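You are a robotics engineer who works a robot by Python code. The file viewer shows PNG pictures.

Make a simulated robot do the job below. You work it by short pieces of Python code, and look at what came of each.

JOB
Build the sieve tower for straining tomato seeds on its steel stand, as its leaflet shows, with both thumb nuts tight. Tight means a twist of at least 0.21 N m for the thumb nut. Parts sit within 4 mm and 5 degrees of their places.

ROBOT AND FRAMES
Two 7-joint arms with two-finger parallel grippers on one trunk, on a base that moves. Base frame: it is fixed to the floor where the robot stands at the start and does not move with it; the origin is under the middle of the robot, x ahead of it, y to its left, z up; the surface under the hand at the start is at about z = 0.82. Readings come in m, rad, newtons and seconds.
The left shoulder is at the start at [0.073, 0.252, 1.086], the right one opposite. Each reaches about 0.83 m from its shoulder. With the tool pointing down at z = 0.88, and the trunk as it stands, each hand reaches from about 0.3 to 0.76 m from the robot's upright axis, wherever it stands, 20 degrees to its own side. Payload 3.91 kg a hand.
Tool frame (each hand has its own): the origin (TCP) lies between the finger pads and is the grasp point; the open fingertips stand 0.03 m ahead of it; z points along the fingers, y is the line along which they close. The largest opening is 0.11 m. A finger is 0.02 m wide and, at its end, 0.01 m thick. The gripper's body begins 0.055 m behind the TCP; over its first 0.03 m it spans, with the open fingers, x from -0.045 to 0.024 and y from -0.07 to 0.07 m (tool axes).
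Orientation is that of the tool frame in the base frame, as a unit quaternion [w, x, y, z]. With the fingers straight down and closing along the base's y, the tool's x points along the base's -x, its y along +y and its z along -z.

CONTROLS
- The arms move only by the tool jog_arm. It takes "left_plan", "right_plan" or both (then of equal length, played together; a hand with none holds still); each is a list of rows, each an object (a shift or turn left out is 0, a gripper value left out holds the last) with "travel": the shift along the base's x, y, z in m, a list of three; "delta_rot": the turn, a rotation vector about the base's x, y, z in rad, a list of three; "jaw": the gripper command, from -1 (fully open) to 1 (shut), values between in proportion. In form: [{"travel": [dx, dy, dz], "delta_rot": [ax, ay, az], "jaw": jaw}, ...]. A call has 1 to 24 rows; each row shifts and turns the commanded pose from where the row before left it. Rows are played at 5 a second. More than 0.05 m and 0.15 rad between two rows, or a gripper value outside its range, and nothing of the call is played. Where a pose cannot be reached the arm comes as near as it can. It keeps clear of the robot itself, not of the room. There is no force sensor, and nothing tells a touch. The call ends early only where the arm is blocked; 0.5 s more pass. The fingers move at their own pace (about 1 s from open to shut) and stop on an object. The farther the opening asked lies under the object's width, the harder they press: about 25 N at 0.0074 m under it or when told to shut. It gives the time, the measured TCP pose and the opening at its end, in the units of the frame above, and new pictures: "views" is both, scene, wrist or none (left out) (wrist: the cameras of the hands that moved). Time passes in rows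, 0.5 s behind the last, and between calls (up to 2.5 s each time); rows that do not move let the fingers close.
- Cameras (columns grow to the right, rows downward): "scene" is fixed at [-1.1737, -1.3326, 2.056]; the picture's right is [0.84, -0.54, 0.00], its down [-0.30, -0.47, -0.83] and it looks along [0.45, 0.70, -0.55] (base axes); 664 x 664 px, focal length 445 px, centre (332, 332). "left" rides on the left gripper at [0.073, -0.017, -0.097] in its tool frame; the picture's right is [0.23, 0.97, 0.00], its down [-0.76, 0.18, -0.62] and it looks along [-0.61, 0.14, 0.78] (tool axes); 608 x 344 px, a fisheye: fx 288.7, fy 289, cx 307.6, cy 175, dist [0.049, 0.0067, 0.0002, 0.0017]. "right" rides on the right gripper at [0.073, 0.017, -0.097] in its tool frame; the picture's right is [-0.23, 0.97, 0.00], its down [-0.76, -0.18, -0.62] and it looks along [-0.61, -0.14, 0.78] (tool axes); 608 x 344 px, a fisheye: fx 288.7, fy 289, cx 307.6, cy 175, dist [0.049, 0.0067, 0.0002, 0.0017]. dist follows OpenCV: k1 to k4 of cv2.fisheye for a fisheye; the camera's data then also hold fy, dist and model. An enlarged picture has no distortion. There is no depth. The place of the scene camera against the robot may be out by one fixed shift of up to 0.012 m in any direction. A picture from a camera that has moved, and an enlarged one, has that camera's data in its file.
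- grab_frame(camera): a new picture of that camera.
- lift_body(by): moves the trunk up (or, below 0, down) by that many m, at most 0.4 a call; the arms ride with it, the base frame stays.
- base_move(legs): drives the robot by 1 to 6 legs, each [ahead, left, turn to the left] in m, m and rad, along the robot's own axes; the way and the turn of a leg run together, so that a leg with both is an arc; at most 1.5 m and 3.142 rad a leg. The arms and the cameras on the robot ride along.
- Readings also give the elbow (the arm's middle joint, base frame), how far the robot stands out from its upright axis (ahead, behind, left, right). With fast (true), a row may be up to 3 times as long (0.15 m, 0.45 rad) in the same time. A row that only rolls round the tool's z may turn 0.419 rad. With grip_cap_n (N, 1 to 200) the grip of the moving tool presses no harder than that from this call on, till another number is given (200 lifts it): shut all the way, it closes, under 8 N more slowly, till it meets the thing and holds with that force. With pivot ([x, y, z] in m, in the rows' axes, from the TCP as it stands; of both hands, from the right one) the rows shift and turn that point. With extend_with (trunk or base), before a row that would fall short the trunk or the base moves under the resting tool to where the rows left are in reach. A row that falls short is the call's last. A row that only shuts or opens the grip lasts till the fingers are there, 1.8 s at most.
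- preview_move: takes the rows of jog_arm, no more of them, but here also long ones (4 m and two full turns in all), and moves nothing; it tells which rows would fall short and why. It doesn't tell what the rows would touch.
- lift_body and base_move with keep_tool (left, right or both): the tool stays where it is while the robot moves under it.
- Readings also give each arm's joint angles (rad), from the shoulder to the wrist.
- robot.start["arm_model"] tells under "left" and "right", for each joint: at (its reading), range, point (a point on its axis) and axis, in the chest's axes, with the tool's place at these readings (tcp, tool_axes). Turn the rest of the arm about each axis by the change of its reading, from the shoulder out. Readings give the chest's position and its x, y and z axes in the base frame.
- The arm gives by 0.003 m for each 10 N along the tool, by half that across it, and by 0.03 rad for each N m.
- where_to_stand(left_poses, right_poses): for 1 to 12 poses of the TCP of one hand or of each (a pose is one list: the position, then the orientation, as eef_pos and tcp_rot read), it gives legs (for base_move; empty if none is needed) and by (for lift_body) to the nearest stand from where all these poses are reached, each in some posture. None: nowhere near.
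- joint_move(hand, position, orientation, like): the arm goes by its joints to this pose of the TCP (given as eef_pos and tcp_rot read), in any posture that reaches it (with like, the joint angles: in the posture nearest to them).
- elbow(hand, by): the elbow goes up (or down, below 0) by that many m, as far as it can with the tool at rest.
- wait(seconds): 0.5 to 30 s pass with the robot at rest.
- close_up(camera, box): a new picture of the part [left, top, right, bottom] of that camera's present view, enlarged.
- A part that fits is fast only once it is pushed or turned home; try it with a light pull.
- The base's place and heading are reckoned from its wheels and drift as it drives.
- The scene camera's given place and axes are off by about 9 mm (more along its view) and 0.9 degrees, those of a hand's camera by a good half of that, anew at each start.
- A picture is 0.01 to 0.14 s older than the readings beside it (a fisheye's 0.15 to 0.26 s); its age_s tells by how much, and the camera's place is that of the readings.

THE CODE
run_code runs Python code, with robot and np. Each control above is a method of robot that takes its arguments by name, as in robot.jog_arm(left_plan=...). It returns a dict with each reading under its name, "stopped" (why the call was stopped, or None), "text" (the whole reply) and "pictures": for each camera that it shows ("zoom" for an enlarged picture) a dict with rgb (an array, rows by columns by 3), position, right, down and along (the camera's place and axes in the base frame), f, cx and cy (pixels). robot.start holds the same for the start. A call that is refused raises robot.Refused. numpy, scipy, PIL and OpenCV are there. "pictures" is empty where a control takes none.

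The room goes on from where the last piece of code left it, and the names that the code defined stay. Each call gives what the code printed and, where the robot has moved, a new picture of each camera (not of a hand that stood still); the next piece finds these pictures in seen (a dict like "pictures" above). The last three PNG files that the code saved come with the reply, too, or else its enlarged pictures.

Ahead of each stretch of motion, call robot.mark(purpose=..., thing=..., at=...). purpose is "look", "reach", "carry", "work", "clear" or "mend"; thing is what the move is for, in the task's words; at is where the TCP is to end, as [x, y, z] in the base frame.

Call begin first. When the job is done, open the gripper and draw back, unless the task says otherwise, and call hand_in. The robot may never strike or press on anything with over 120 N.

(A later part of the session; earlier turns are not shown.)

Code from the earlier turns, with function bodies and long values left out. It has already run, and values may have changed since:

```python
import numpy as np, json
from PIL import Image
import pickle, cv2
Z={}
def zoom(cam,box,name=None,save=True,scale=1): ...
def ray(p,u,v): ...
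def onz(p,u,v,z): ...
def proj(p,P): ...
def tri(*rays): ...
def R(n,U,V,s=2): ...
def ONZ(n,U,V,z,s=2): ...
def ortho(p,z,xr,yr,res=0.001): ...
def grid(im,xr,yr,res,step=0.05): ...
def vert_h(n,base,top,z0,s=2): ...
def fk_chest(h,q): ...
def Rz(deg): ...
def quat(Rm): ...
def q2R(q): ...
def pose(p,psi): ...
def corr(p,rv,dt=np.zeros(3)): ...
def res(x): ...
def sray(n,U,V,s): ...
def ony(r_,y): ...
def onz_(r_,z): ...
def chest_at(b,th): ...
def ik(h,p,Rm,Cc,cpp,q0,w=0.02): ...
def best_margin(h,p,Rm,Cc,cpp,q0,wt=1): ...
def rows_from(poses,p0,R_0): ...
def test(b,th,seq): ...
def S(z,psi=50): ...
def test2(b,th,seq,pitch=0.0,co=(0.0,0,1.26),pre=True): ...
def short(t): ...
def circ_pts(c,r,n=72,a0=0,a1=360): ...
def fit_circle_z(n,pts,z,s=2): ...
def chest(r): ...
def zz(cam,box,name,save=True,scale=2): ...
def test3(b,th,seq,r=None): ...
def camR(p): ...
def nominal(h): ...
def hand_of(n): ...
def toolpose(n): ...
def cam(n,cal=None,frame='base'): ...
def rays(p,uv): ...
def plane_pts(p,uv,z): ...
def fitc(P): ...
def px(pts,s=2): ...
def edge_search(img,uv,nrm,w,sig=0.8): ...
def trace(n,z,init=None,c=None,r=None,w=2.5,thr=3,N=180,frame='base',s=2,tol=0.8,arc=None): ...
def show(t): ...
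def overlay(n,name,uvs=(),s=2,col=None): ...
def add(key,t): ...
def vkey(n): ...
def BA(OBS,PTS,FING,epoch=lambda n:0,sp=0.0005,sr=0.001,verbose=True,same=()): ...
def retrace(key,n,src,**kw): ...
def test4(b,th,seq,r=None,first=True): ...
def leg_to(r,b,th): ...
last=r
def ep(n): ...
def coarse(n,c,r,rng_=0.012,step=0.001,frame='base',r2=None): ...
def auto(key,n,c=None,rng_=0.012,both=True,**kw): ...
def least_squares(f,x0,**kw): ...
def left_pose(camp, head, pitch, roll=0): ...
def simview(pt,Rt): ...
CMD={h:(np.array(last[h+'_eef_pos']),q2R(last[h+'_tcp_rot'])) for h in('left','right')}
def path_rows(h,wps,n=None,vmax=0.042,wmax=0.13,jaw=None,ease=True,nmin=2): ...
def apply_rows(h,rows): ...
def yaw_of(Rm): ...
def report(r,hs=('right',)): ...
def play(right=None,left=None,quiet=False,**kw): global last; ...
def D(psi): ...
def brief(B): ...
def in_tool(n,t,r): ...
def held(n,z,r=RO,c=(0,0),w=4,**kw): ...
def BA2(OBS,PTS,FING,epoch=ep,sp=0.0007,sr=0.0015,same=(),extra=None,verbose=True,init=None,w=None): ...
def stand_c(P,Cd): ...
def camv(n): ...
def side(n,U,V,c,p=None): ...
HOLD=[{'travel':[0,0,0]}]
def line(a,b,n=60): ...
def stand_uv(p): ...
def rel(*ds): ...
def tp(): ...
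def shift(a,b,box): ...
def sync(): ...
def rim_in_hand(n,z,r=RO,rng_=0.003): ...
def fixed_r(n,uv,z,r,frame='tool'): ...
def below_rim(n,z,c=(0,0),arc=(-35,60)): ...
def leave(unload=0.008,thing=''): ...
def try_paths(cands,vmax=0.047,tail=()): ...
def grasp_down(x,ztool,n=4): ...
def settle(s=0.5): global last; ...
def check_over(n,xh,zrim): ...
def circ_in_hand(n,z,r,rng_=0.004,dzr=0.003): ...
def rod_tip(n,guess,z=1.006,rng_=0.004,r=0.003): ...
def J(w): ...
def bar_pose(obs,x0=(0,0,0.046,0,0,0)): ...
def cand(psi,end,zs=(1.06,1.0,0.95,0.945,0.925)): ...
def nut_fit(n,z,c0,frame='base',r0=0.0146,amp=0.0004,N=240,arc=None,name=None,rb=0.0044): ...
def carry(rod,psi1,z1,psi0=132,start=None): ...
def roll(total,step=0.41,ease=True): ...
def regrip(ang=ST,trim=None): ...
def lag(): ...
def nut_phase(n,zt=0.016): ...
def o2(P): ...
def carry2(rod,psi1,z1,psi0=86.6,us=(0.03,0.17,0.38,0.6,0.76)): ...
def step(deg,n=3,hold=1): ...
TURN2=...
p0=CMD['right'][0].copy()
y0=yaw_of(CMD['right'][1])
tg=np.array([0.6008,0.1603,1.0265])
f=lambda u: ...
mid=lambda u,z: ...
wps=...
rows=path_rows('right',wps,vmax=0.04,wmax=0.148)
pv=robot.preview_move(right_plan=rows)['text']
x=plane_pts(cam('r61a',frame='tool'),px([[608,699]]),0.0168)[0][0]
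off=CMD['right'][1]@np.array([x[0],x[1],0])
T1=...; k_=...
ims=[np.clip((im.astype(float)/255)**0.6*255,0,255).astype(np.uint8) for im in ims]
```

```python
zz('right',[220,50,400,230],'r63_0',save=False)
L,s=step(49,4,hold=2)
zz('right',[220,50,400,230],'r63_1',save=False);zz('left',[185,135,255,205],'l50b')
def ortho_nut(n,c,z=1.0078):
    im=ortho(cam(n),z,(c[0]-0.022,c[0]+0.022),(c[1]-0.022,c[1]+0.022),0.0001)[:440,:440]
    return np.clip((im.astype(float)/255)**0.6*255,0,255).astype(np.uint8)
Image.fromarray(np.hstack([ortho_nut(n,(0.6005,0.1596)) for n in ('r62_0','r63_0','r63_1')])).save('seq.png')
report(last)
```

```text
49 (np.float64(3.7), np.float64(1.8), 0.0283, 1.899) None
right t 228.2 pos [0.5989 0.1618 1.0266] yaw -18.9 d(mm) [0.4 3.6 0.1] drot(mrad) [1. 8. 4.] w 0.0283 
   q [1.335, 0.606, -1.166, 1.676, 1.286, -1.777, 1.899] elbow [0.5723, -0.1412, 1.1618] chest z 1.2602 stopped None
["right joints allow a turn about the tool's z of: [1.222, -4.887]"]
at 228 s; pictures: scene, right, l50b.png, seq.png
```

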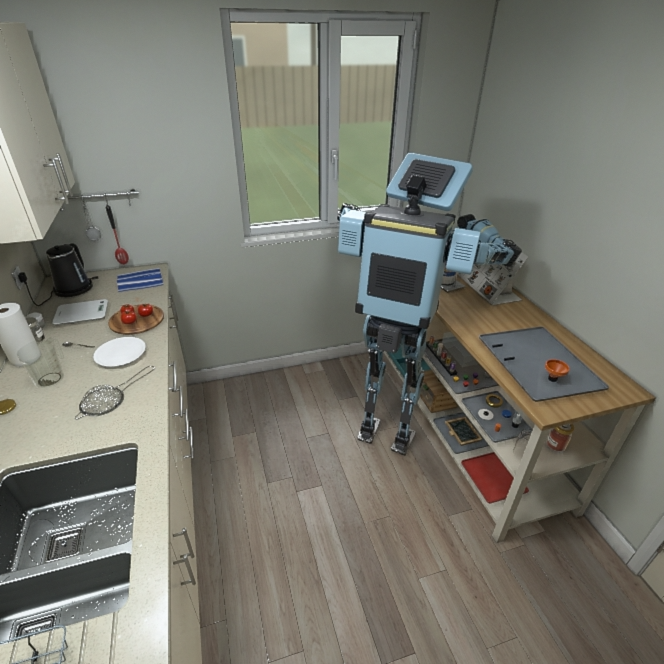

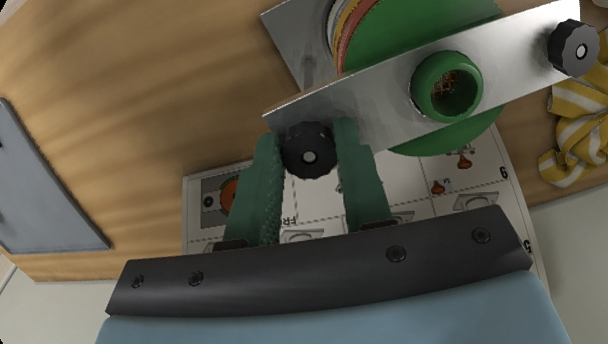

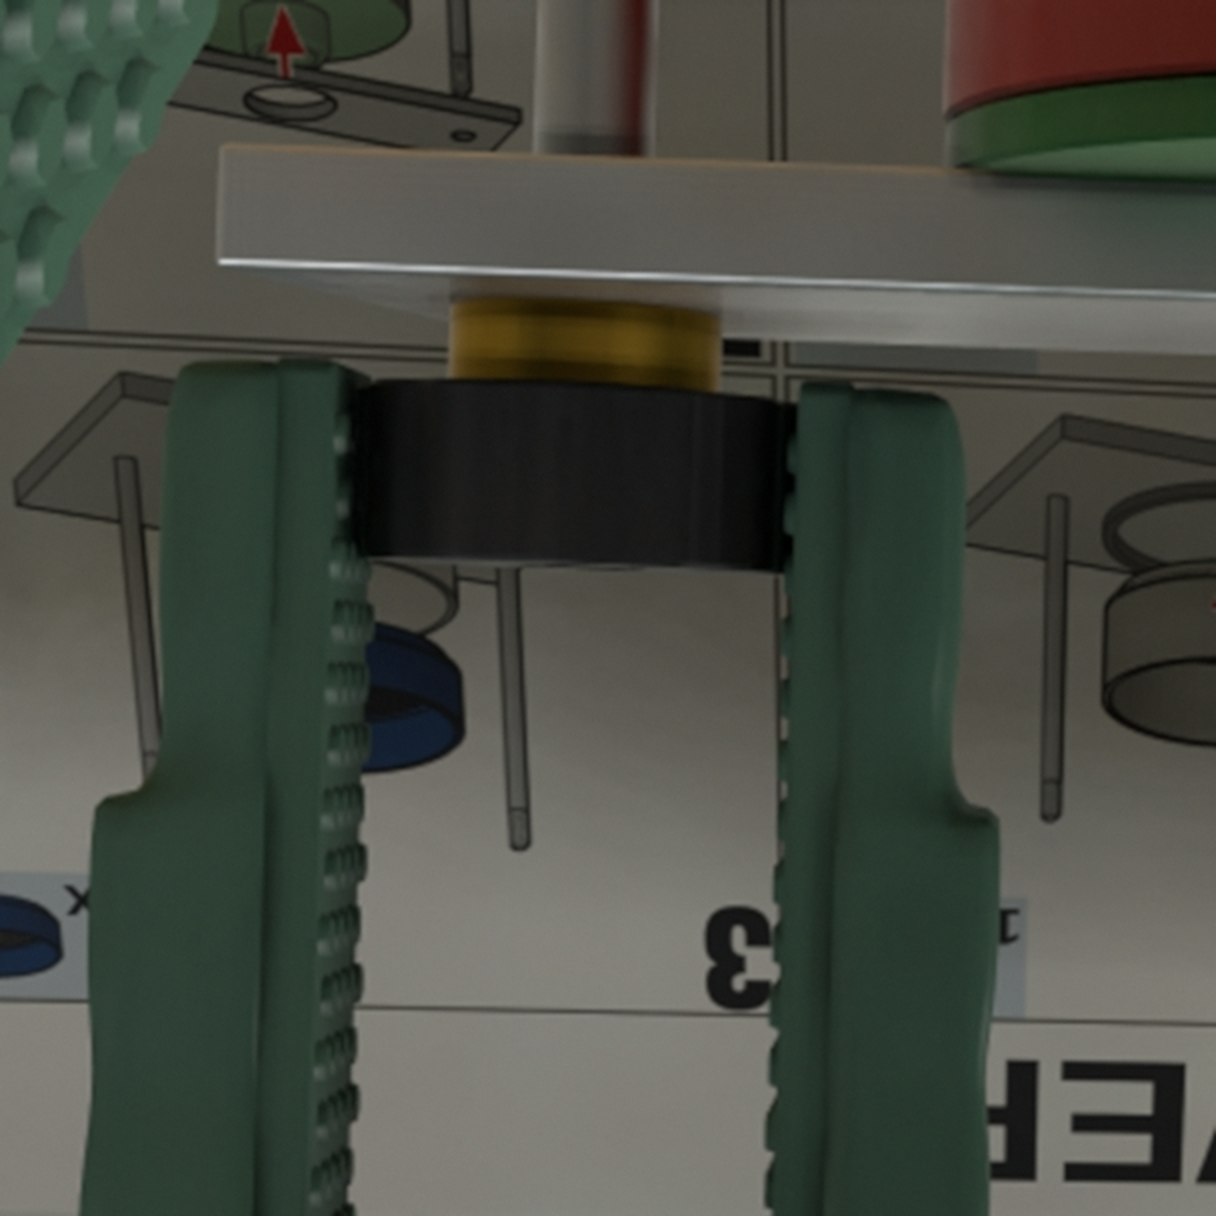

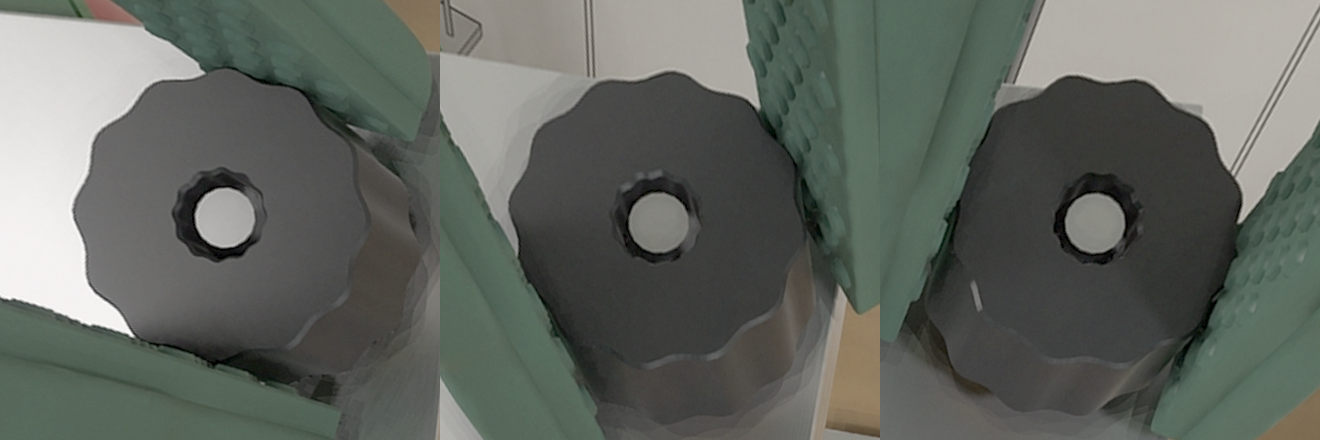

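```python
from scipy.optimize import minimize
def nut_angle(n,c,z=1.0078,show=False):
    res=0.0001;p=cam(n)
    im=ortho(p,z,(c[0]-0.024,c[0]+0.024),(c[1]-0.024,c[1]+0.024),res)[:480,:480].astype(np.float32)
    g=cv2.GaussianBlur(np.log(im+12),(0,0),1.2)
    gx=cv2.Sobel(g,cv2.CV_32F,1,0)/8;gy=cv2.Sobel(g,cv2.CV_32F,0,1)/8
    th=np.linspace(0,2*np.pi,720,endpoint=False)  # clockwise from +x (image up)
    def curve(x):
        r=x[2]+4.3*np.cos(12*(th-x[3]))+0.8*np.cos(24*(th-x[3]));return x[0]+r*np.sin(th),x[1]-r*np.cos(th)
    def score(x):
        u,v=curve(x);du=np.gradient(u);dv=np.gradient(v);L=np.hypot(du,dv)
        a=cv2.remap(gx,u[None].astype(np.float32),v[None].astype(np.float32),cv2.INTER_LINEAR)[0];b=cv2.remap(gy,u[None].astype(np.float32),v[None].astype(np.float32),cv2.INTER_LINEAR)[0]
        e=np.linalg.norm(a*(dv/L)[:,None]-b*(du/L)[:,None],axis=1);return -np.mean(np.sqrt(np.minimum(e,0.15)))
    best=[]
    for cx in range(216,265,6):
        for cy in range(216,265,6):
            for ph in np.radians(np.arange(0,30,5)): x=[cx,cy,141.5,ph];best.append((score(x),x))
    best.sort(key=lambda t:t[0]);sol=[]
    for _,x in best[:8]:
        x=np.array(x,float);s=minimize(score,x,method='Nelder-Mead',options=dict(initial_simplex=np.vstack([x,x+np.diag([3,3,2,0.04])]),xatol=1e-3,fatol=1e-6));sol.append((s.fun,s.x))
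    f,x=min(sol,key=lambda t:t[0])
    vis=np.clip((im/255)**0.6*255,0,255).astype(np.uint8).copy();u,v=curve(x)
    for a,b in zip(u[::4],v[::4]): vis[int(round(b)),int(round(a))]=(255,0,255)
    return round(float(np.degrees(x[3])%30),1),round(float(x[2]),1),round(float(f),3),round(yaw_of(toolpose(n)[0]),1),vis
C1=(0.6005,0.1596);C2=(0.6157,0.3145);V=[]
for n,c in [('r48a',C1),('r61a',C1),('r62_0',C1),('r63_0',C1),('r63_1',C1),('r57a',C2),('r58a',C2),('r59a',C2),('r60a',C2)]:
    o=nut_angle(n,c,z=1.0078 if n not in('r57a','r58a') else 1.009);print(n,o[:4]);V.append(o[4])
Image.fromarray(np.vstack([np.hstack(V[j:j+3]) for j in (0,3,6)])).save('seq.png')
```

```text
r48a (2.2, 143.3, -0.36, np.float64(45.0))
r61a (1.6, 143.7, -0.353, np.float64(75.0))
r62_0 (3.0, 142.0, -0.351, np.float64(74.7))
r63_0 (7.0, 142.9, -0.343, np.float64(30.0))
r63_1 (19.1, 142.0, -0.331, np.float64(-19.0))
r57a (9.6, 143.7, -0.352, np.float64(-25.2))
r58a (10.0, 143.2, -0.336, np.float64(64.8))
r59a (9.8, 142.4, -0.342, np.float64(64.9))
r60a (19.4, 142.8, -0.351, np.float64(-84.7))
at 228 s; pictures: seq.png
```

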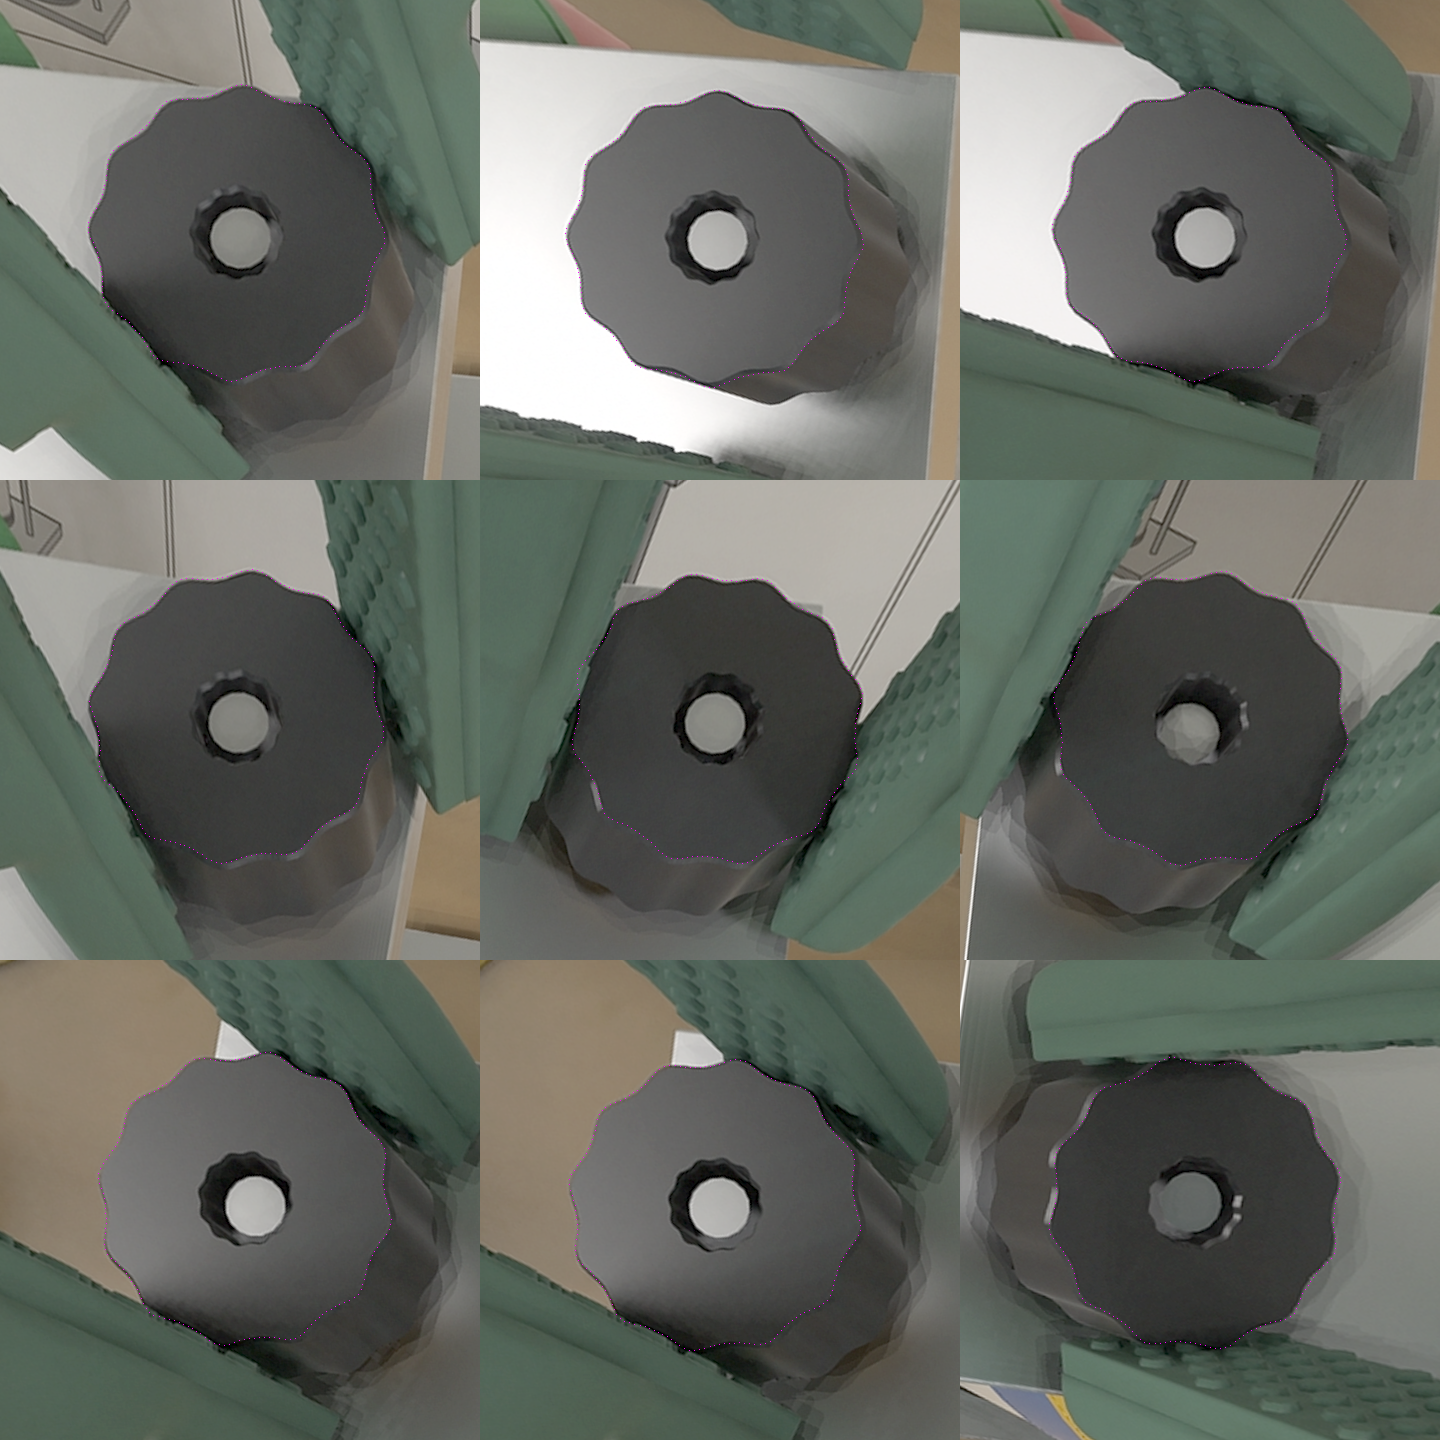

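```python
robot.mark(purpose='work',thing='first thumb nut',at=[0.6005,0.160,1.025])
L,s=step(25,2,hold=1)
zz('right',[220,50,400,230],'r64_0',save=False);o=nut_angle('r64_0',C1);print(o[:4]);Image.fromarray(o[4]).save('seq.png');report(last)
```

```text
25 (np.float64(9.0), np.float64(10.6), 0.0284, 2.321) None
(11.8, 142.4, -0.329, np.float64(-43.5))
right t 229.0 pos [0.6003 0.162  1.0261] yaw -43.6 d(mm) [ 1.8  3.8 -0.4] drot(mrad) [3. 3. 9.] w 0.0284 
   q [1.3, 0.597, -1.119, 1.679, 1.253, -1.803, 2.321] elbow [0.5683, -0.1404, 1.1503] chest z 1.2602 stopped None
["right joints allow a turn about the tool's z of: [0.698, -5.236]"]
at 229 s; pictures: scene, right, seq.png
```

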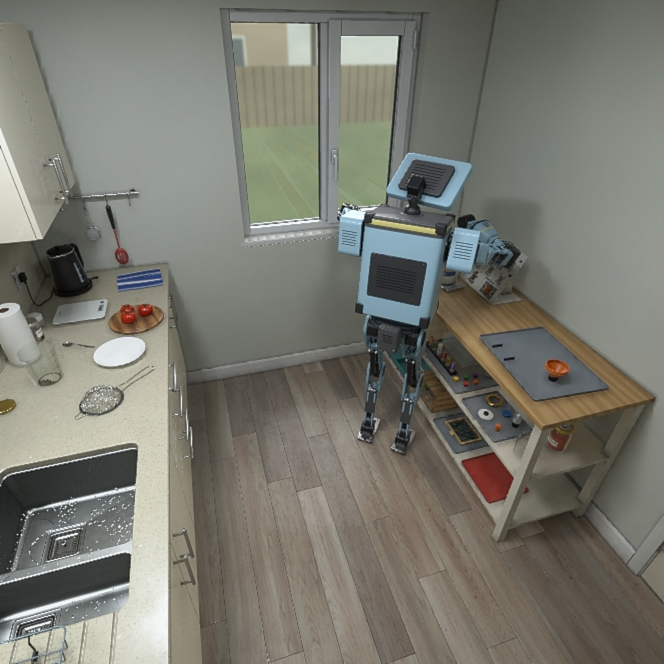

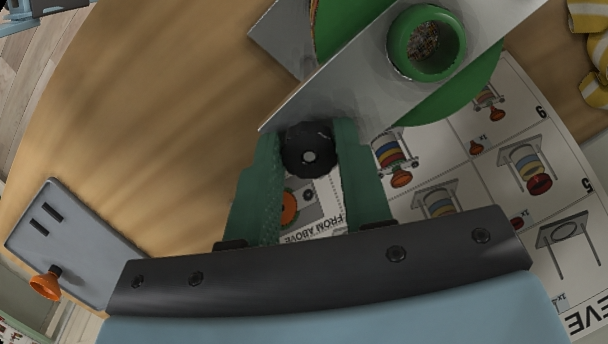

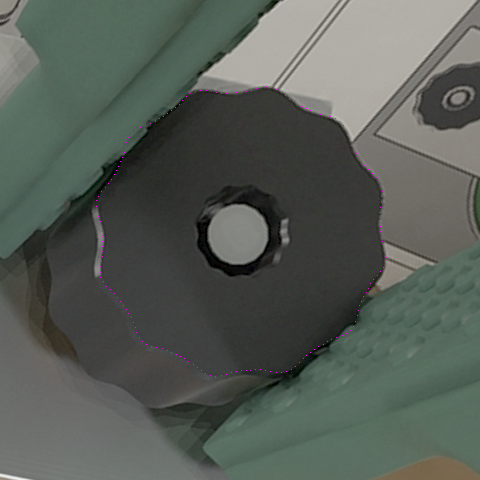

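```python
L,s=step(25,2,hold=1)
zz('right',[220,50,400,230],'r64_1',save=False);o=nut_angle('r64_1',C1);print(o[:4]);Image.fromarray(o[4]).save('seq.png');report(last)
zz('left',[190,110,390,220],'l51w')
```

```text
25 (np.float64(12.3), np.float64(11.3), 0.0285, 2.747) None
(5.8, 146.2, -0.338, np.float64(-68.5))
right t 229.7 pos [0.6001 0.1626 1.0262] yaw -68.4 d(mm) [ 1.6  4.4 -0.3] drot(mrad) [ 0. -0. 12.] w 0.0285 
   q [1.281, 0.585, -1.093, 1.676, 1.234, -1.824, 2.747] elbow [0.5651, -0.1378, 1.1502] chest z 1.2606 stopped None
["right joints allow a turn about the tool's z of: [0.349, -5.76]"]
at 230 s; pictures: scene, right, seq.png, l51w.png
```

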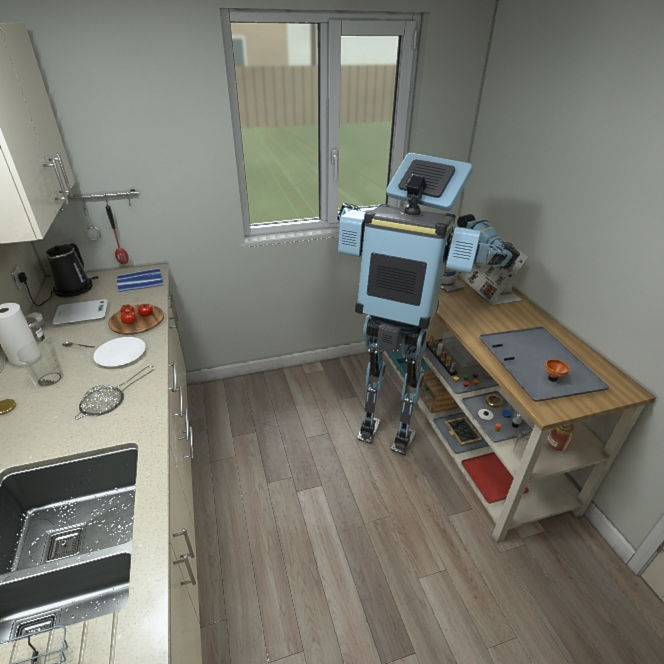

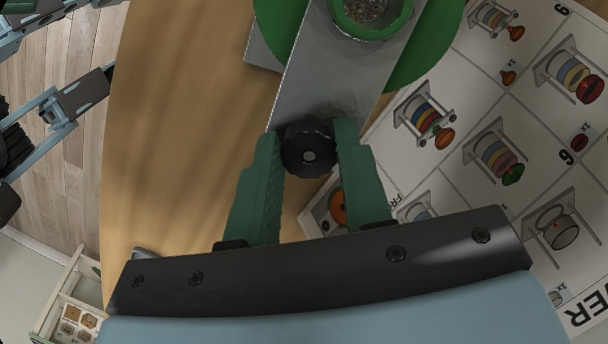

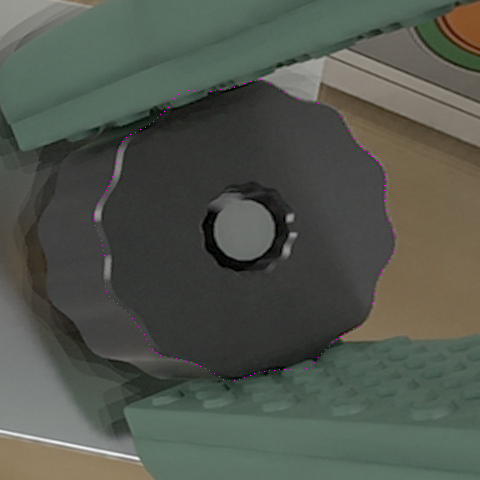

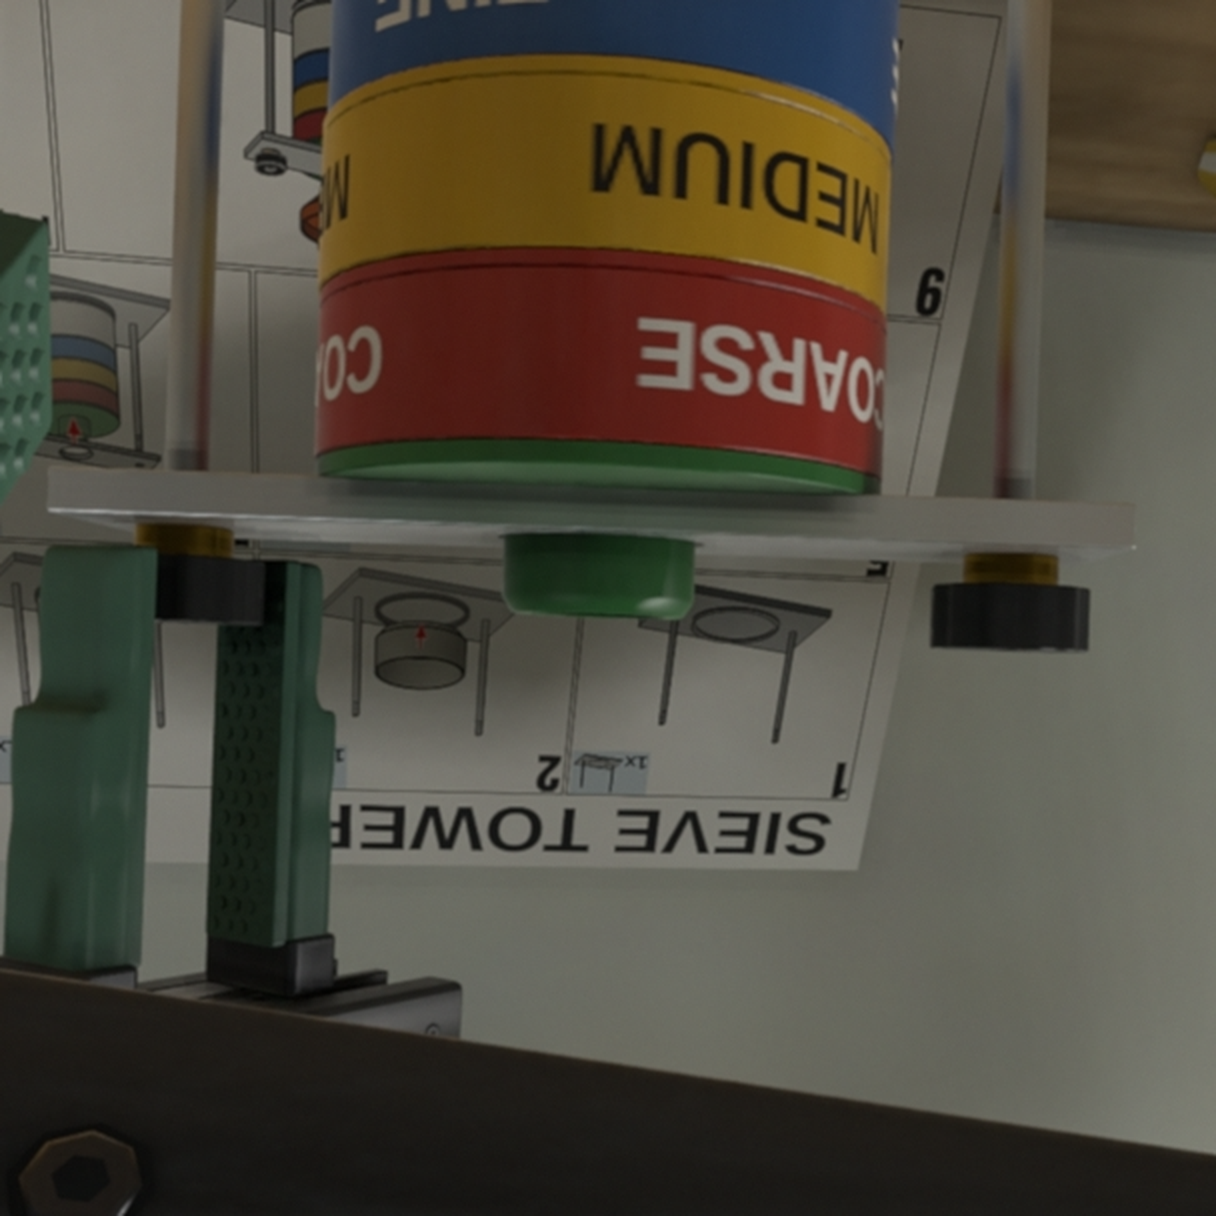

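```python
def tighten(c,tag,nmax,deg=28,goal=18):
    zz('right',[220,50,400,230],tag+'_s',save=False);a0=nut_angle(tag+'_s',c);print('start',a0[:4],lag());log=[]
    for i in range(nmax):
        L,s=step(deg,2,hold=1)
        n=tag+'_%d'%i;zz('right',[220,50,400,230],n,save=False);a=nut_angle(n,c)
        hand=(a0[3]-a[3])%360;d=(a[0]-a0[0]+1.0)%30-1.0
        print('   hand %.1f nut %.1f'%(hand,d),a[:4]);a0=a;log.append((L,d))
        if (L[0]+L[1])/2>=goal or s or (d<8 and i>0): break
    Image.fromarray(a[4]).save('seq.png');return log
robot.mark(purpose='work',thing='first thumb nut',at=[0.6005,0.160,1.025])
r=regrip(np.radians(150),trim=[0.001,0.0015,0]);report(r)
log1=tighten(C1,'r65',5)
zz('left',[190,110,390,220],'l52w')
```

```text
right t 232.6 pos [0.5996 0.1623 1.0248] yaw 81.1 d(mm) [ 0.1  2.6 -1.7] drot(mrad) [-1.  2.  3.] w 0.0285 
   q [1.41, 0.627, -1.279, 1.669, 1.344, -1.703, 0.169] elbow [0.5751, -0.1433, 1.1805] chest z 1.2605 stopped None
["right joints allow a turn about the tool's z of: [2.967, -3.142]"]
start (5.5, 145.2, -0.347, np.float64(81.0)) (np.float64(3.1), np.float64(2.0), 0.0285, 0.169)
28 (np.float64(-0.5), np.float64(0.7), 0.0288, 0.656) None
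   hand 28.1 nut 18.3 (23.8, 145.2, -0.347, np.float64(52.9))
28 (np.float64(1.0), np.float64(1.3), 0.0292, 1.138) None
   hand 27.9 nut 2.4 (26.2, 143.2, -0.35, np.float64(25.0))
at 234 s; pictures: scene, right, seq.png, l52w.png
```

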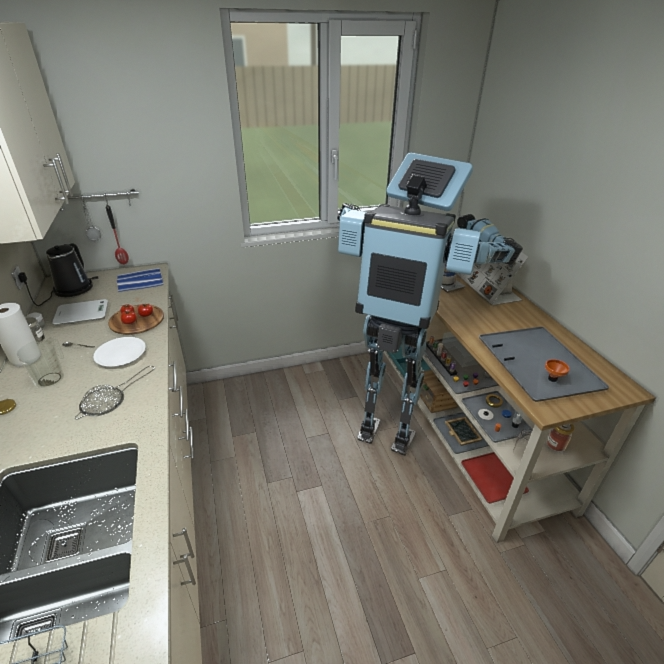

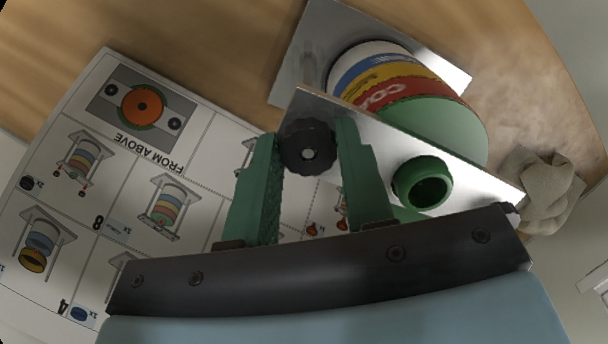

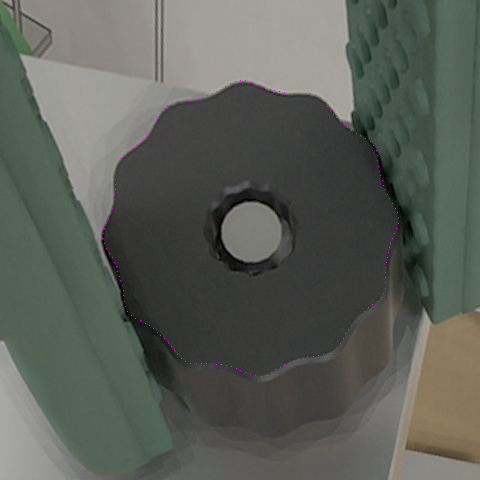

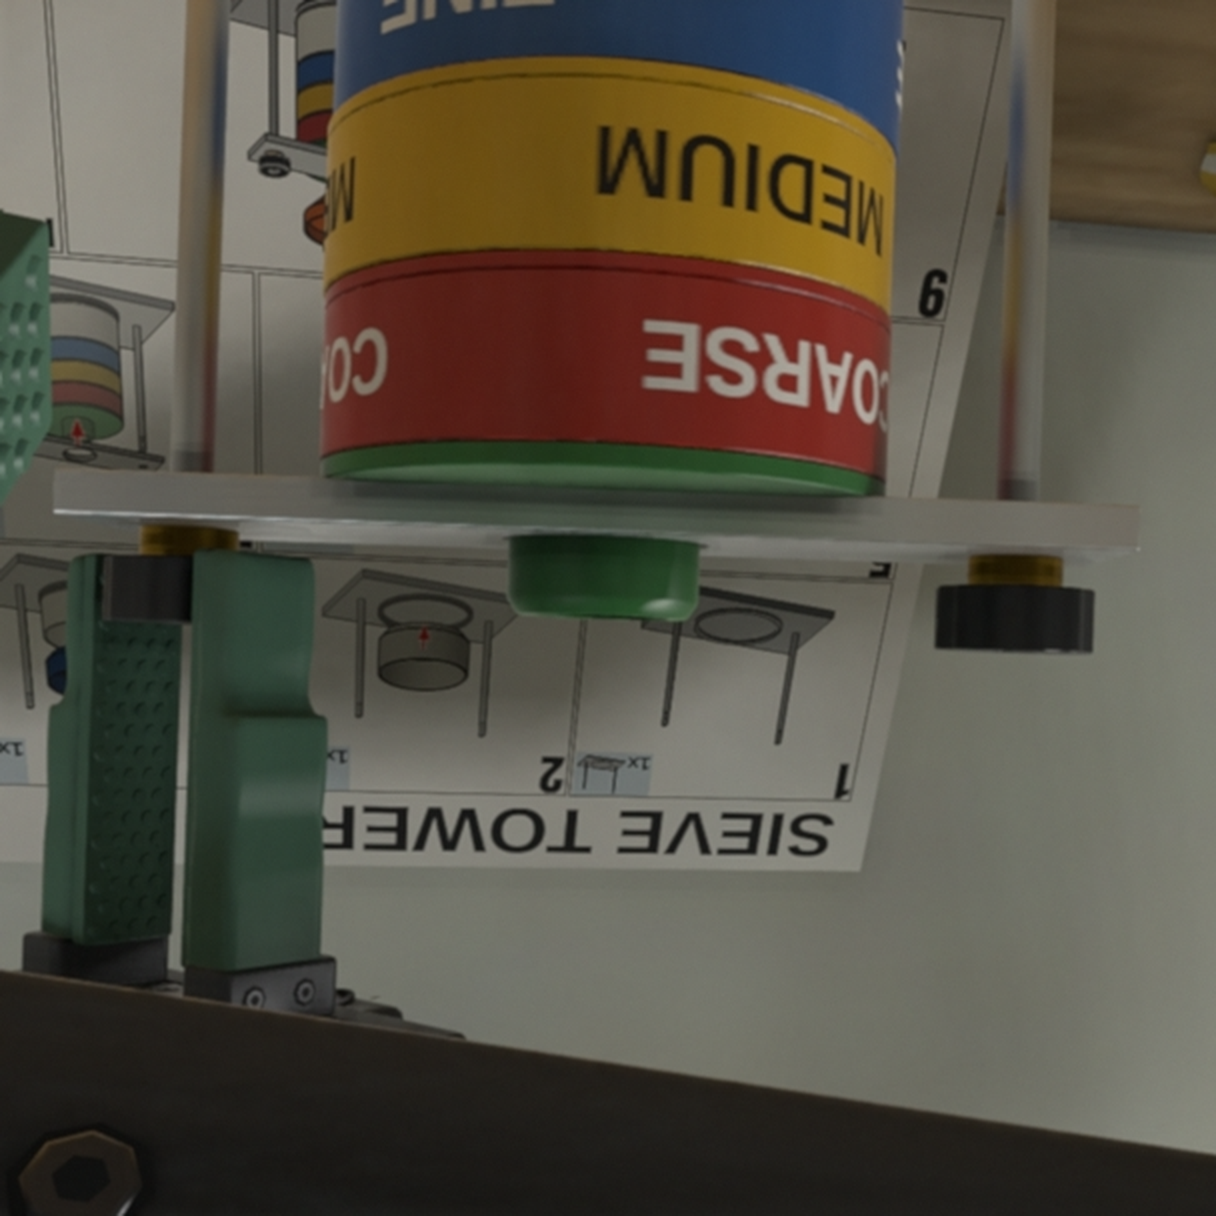

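```python
p0=CMD['right'][0].copy();y0=yaw_of(CMD['right'][1]);print(p0,y0)
tg=np.array([0.6156,0.3152,1.0265]);f=lambda u:D(y0+(40.6-y0)*u)
mid=lambda u,z:(p0[0]+(tg[0]-p0[0])*u,p0[1]+(tg[1]-p0[1])*u,z)
wps=[(mid(0,1.042),f(0.05)),(mid(0.12,1.051),f(0.2)),(mid(0.5,1.053),f(0.5)),(mid(0.92,1.051),f(0.85)),(mid(1,1.043),f(1)),(tg,f(1))]
rows=path_rows('right',wps,vmax=0.02,wmax=0.148);print(len(rows),[np.round(r_['travel'],3) for r_ in rows])
pv=robot.preview_move(right_plan=rows)['text'];print(pv)
if pv.startswith('every'):
    robot.mark(purpose='reach',thing='second thumb nut',at=[float(v) for v in tg])
    r=play(right=[{'jaw':J(0.046)}]+rows+HOLD)
    zz('right',[220,50,400,230],'r66a');print(tp()[0],nut_angle('r66a',C2)[:4])
```

```text
[0.5995 0.1597 1.0265] 24.90000000000007
12 [array([0.   , 0.   , 0.009]), array([0.001, 0.01 , 0.013]), array([0.002, 0.018, 0.003]), array([0.002, 0.018, 0.001]), array([0.002, 0.019, 0.   ]), array([0.002, 0.019, 0.   ]), array([ 0.002,  0.019, -0.   ]), array([ 0.002,  0.019, -0.001]), array([ 0.002,  0.018, -0.001]), array([ 0.002,  0.016, -0.007]), array([ 0.   ,  0.   , -0.012]), array([ 0.   ,  0.   , -0.006])]
every row is in reach
right t 237.3 pos [0.6189 0.3174 1.0279] yaw 40.1 d(mm) [3.3 2.2 1.4] drot(mrad) [-3.  1. -8.] w 0.0458 
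   q [1.51, 0.101, -1.286, 0.911, 1.253, -1.658, 0.658] elbow [0.5248, 0.0249, 1.1985] chest z 1.2609 stopped None
["right joints allow a turn about the tool's z of: [2.443, -3.665]"]
[0.6188 0.3165 1.0261] (16.7, 141.8, -0.348, np.float64(40.2))
at 237 s; pictures: scene, right, r66a.png
```

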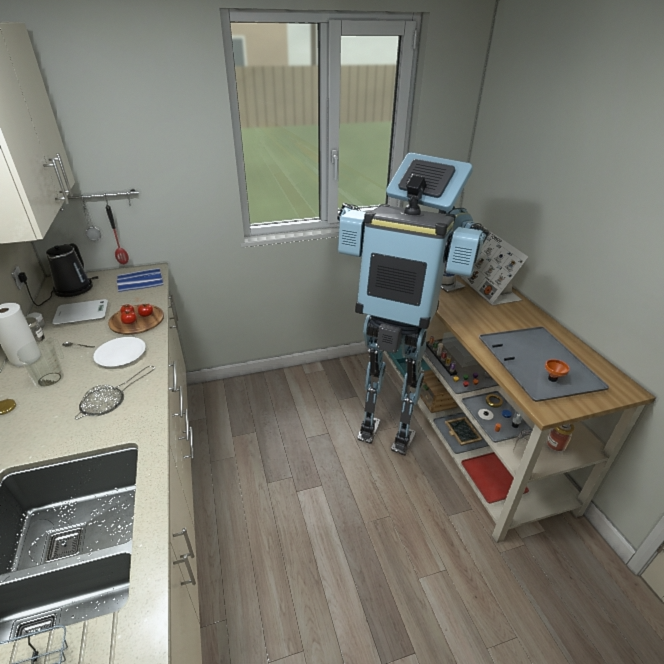

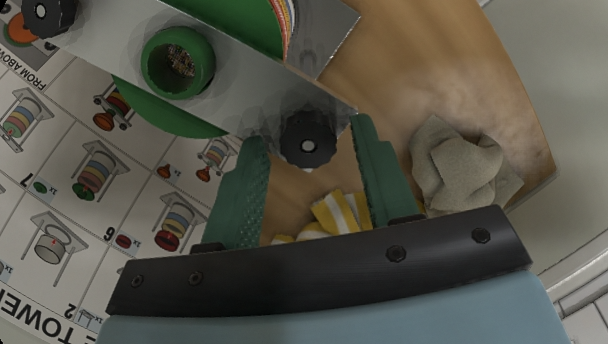

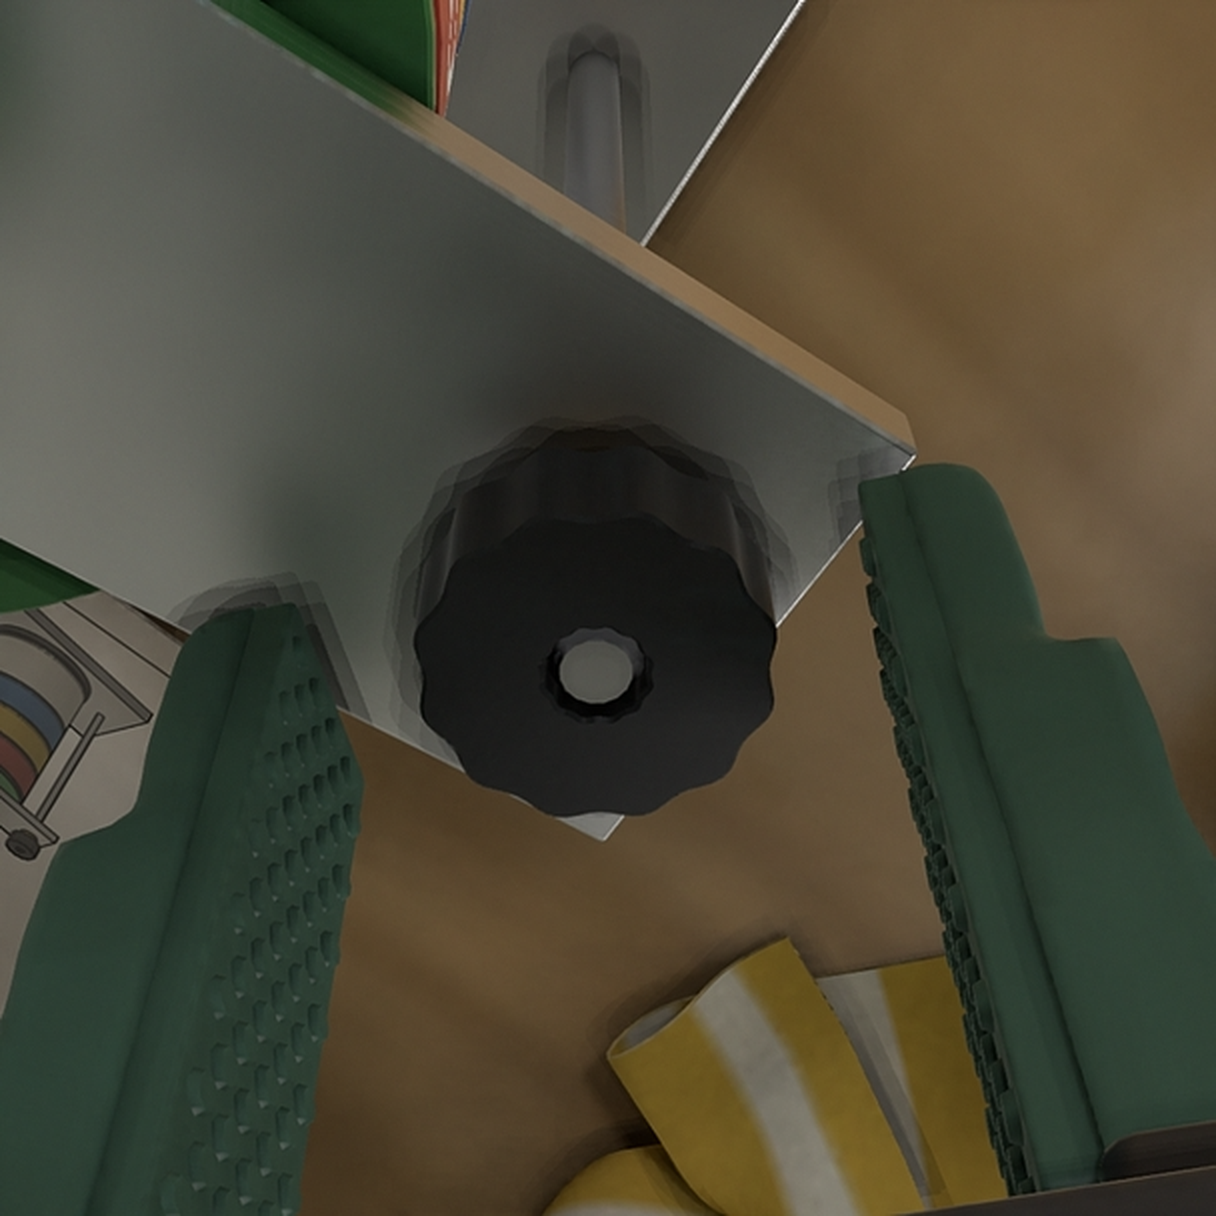

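```python
x=plane_pts(cam('r66a',frame='tool'),px([[596,674]]),0.018)[0][0];print(x)
off=CMD['right'][1]@np.array([x[0],x[1],0.0005])
robot.mark(purpose='work',thing='second thumb nut',at=[0.6157,0.3145,1.025])
r=play(right=rel(off)+[{'jaw':1.0}],quiet=True);report(r)
log2=tighten(C2,'r67',4)
zz('left',[190,110,390,220],'l53w')
```

```text
[0.0043 0.0011 0.018 ]
right t 238.2 pos [0.6143 0.3143 1.0258] yaw 40.2 d(mm) [ 2.7  1.1 -0.2] drot(mrad) [-2. -1. -6.] w 0.0282 
   q [1.501, 0.117, -1.285, 0.953, 1.251, -1.662, 0.681] elbow [0.5296, 0.0204, 1.1986] chest z 1.261 stopped None
["right joints allow a turn about the tool's z of: [2.443, -3.665]"]
start (16.1, 142.7, -0.321, np.float64(40.3)) (np.float64(-6.3), np.float64(-4.5), 0.0282, 0.681)
28 (np.float64(6.5), np.float64(6.6), 0.0289, 1.155) None
   hand 27.3 nut 6.7 (22.8, 142.8, -0.333, np.float64(13.0))
28 (np.float64(2.0), np.float64(2.5), 0.0283, 1.635) None
   hand 28.3 nut 26.5 (19.3, 142.7, -0.339, np.float64(-15.3))
28 (np.float64(-0.6), np.float64(-1.3), 0.0283, 2.129) None
   hand 28.2 nut -0.3 (19.0, 142.4, -0.362, np.float64(-43.5))
at 241 s; pictures: scene, right, seq.png, l53w.png
```

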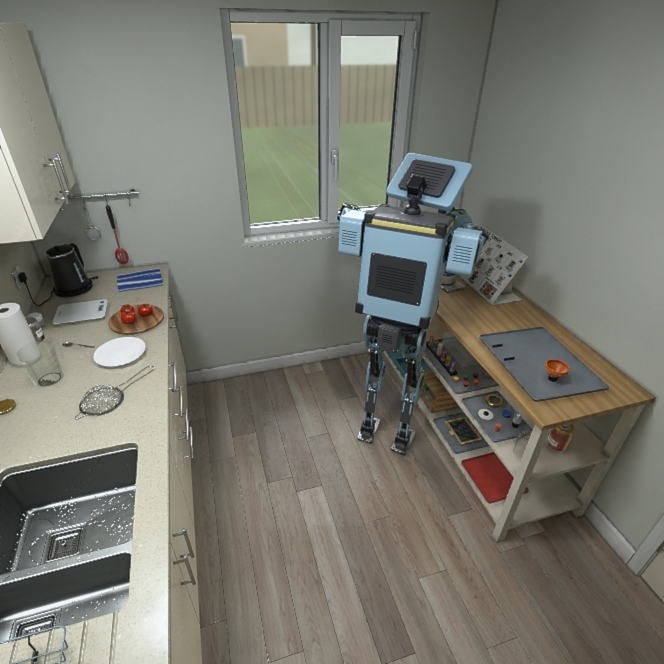

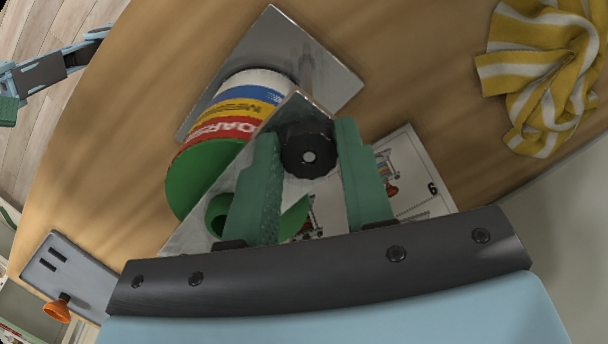

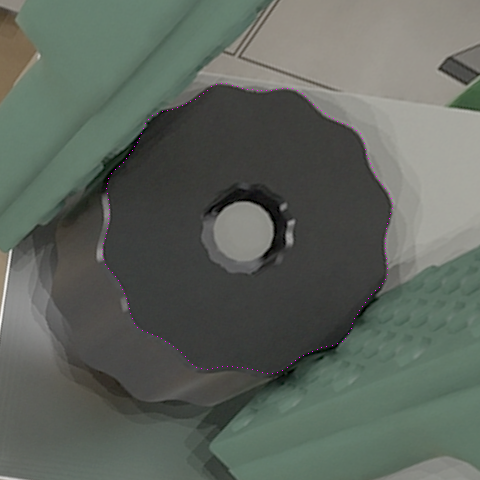

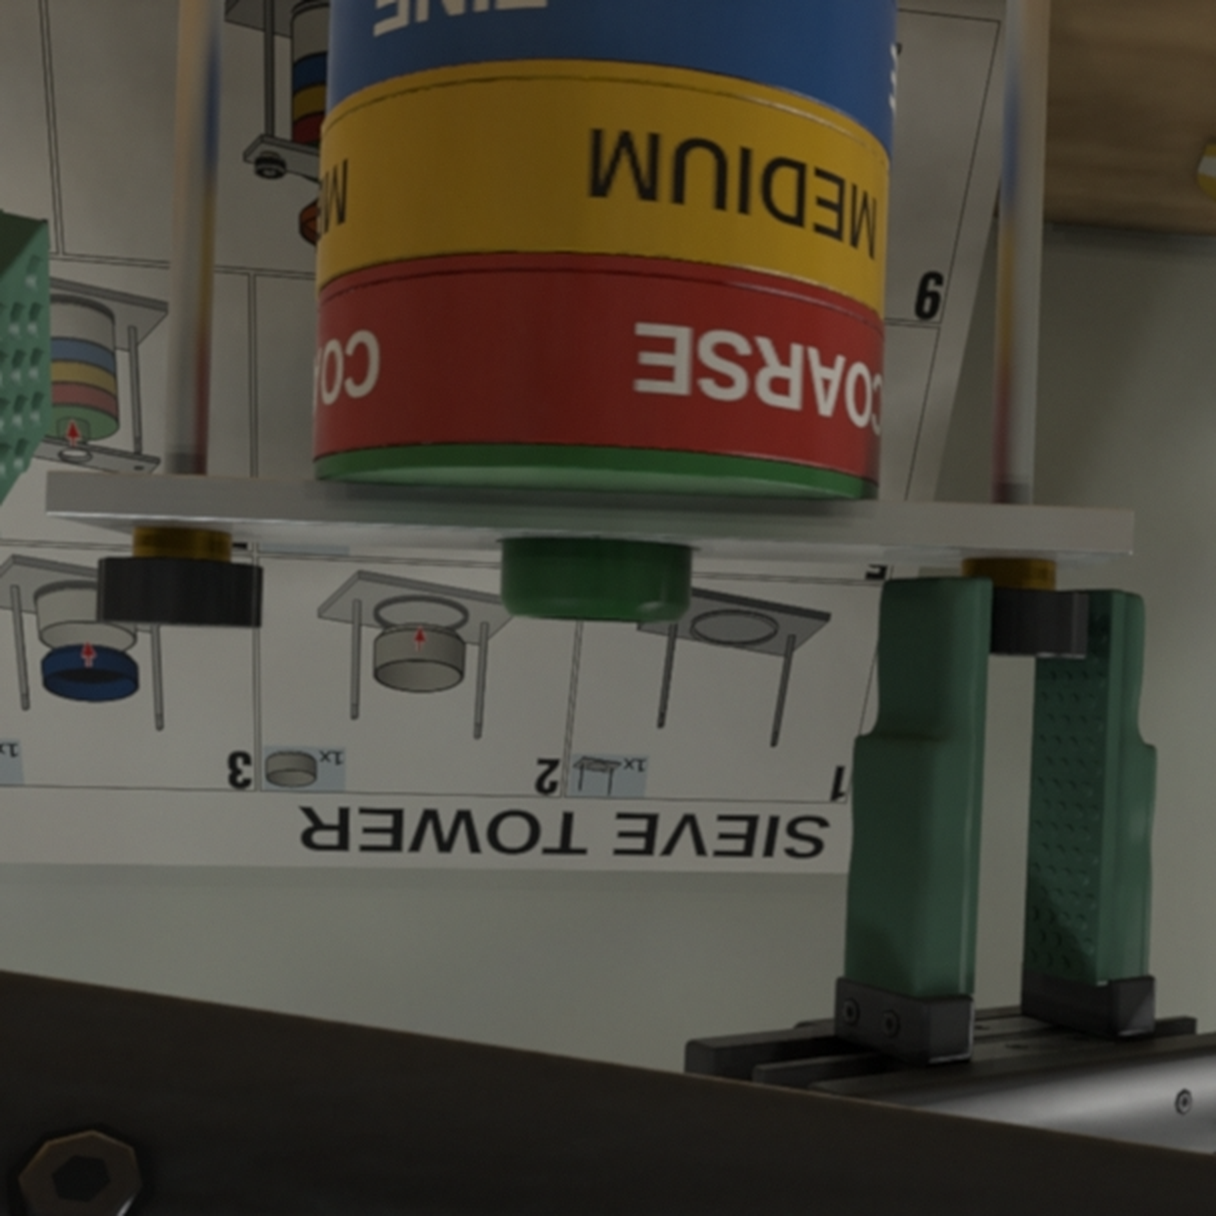

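```python
p0=sync();y0=yaw_of(CMD['right'][1]);f=lambda u:D(y0+(40-y0)*u)
FU=np.array([0.3797,-0.6252,0.8967])
wps=[((p0[0],p0[1],p0[2]+0.024),f(0.0)),((0.611,0.26,1.056),f(0.08)),((0.600,0.13,1.056),f(0.25)),((0.594,-0.03,1.0),f(0.45)),((0.555,-0.26,0.96),f(0.7)),((0.44,-0.51,0.955),f(0.95)),((FU[0],FU[1],0.943),f(1))]
rows=path_rows('right',wps,vmax=0.049);print(len(rows),[np.round(r_['travel'],3) for r_ in rows[:3]])
for r_ in rows[3:]: r_['jaw']=-1.0
pv=robot.preview_move(right_plan=rows[:24])['text'];print(pv)
if pv.startswith('every') and len(rows)<=24:
    robot.mark(purpose='clear',thing='second thumb nut',at=[float(p0[0]),float(p0[1]),float(p0[2]+0.024)])
    play(right=[{'jaw':J(0.046)}],quiet=True)
    robot.mark(purpose='reach',thing='funnel',at=[float(FU[0]),float(FU[1]),0.90])
    r=play(right=rows+HOLD*min(2,24-len(rows)))
    print(tp()[0])
    zz('right',[175,0,455,280],'r68a');zz('left',[190,110,390,220],'l54w')
```

```text
23 [array([0.   , 0.   , 0.024]), array([-0.003, -0.043,  0.007]), array([-0.004, -0.048,  0.   ])]
every row is in reach
right t 246.6 pos [ 0.3751 -0.6269  0.9462] yaw 39.4 d(mm) [-4.6 -1.7  3.2] drot(mrad) [ -0.   6. -10.] w 0.1098 
   q [1.335, 2.452, -2.101, 1.536, 1.986, -0.852, -1.251] elbow [0.1891, -0.4737, 1.333] chest z 1.2589 stopped None
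["right joints allow a turn about the tool's z of: [4.712, -1.745]"]
[ 0.3764 -0.6275  0.9454]
at 247 s; pictures: scene, right, r68a.png, l54w.png
```

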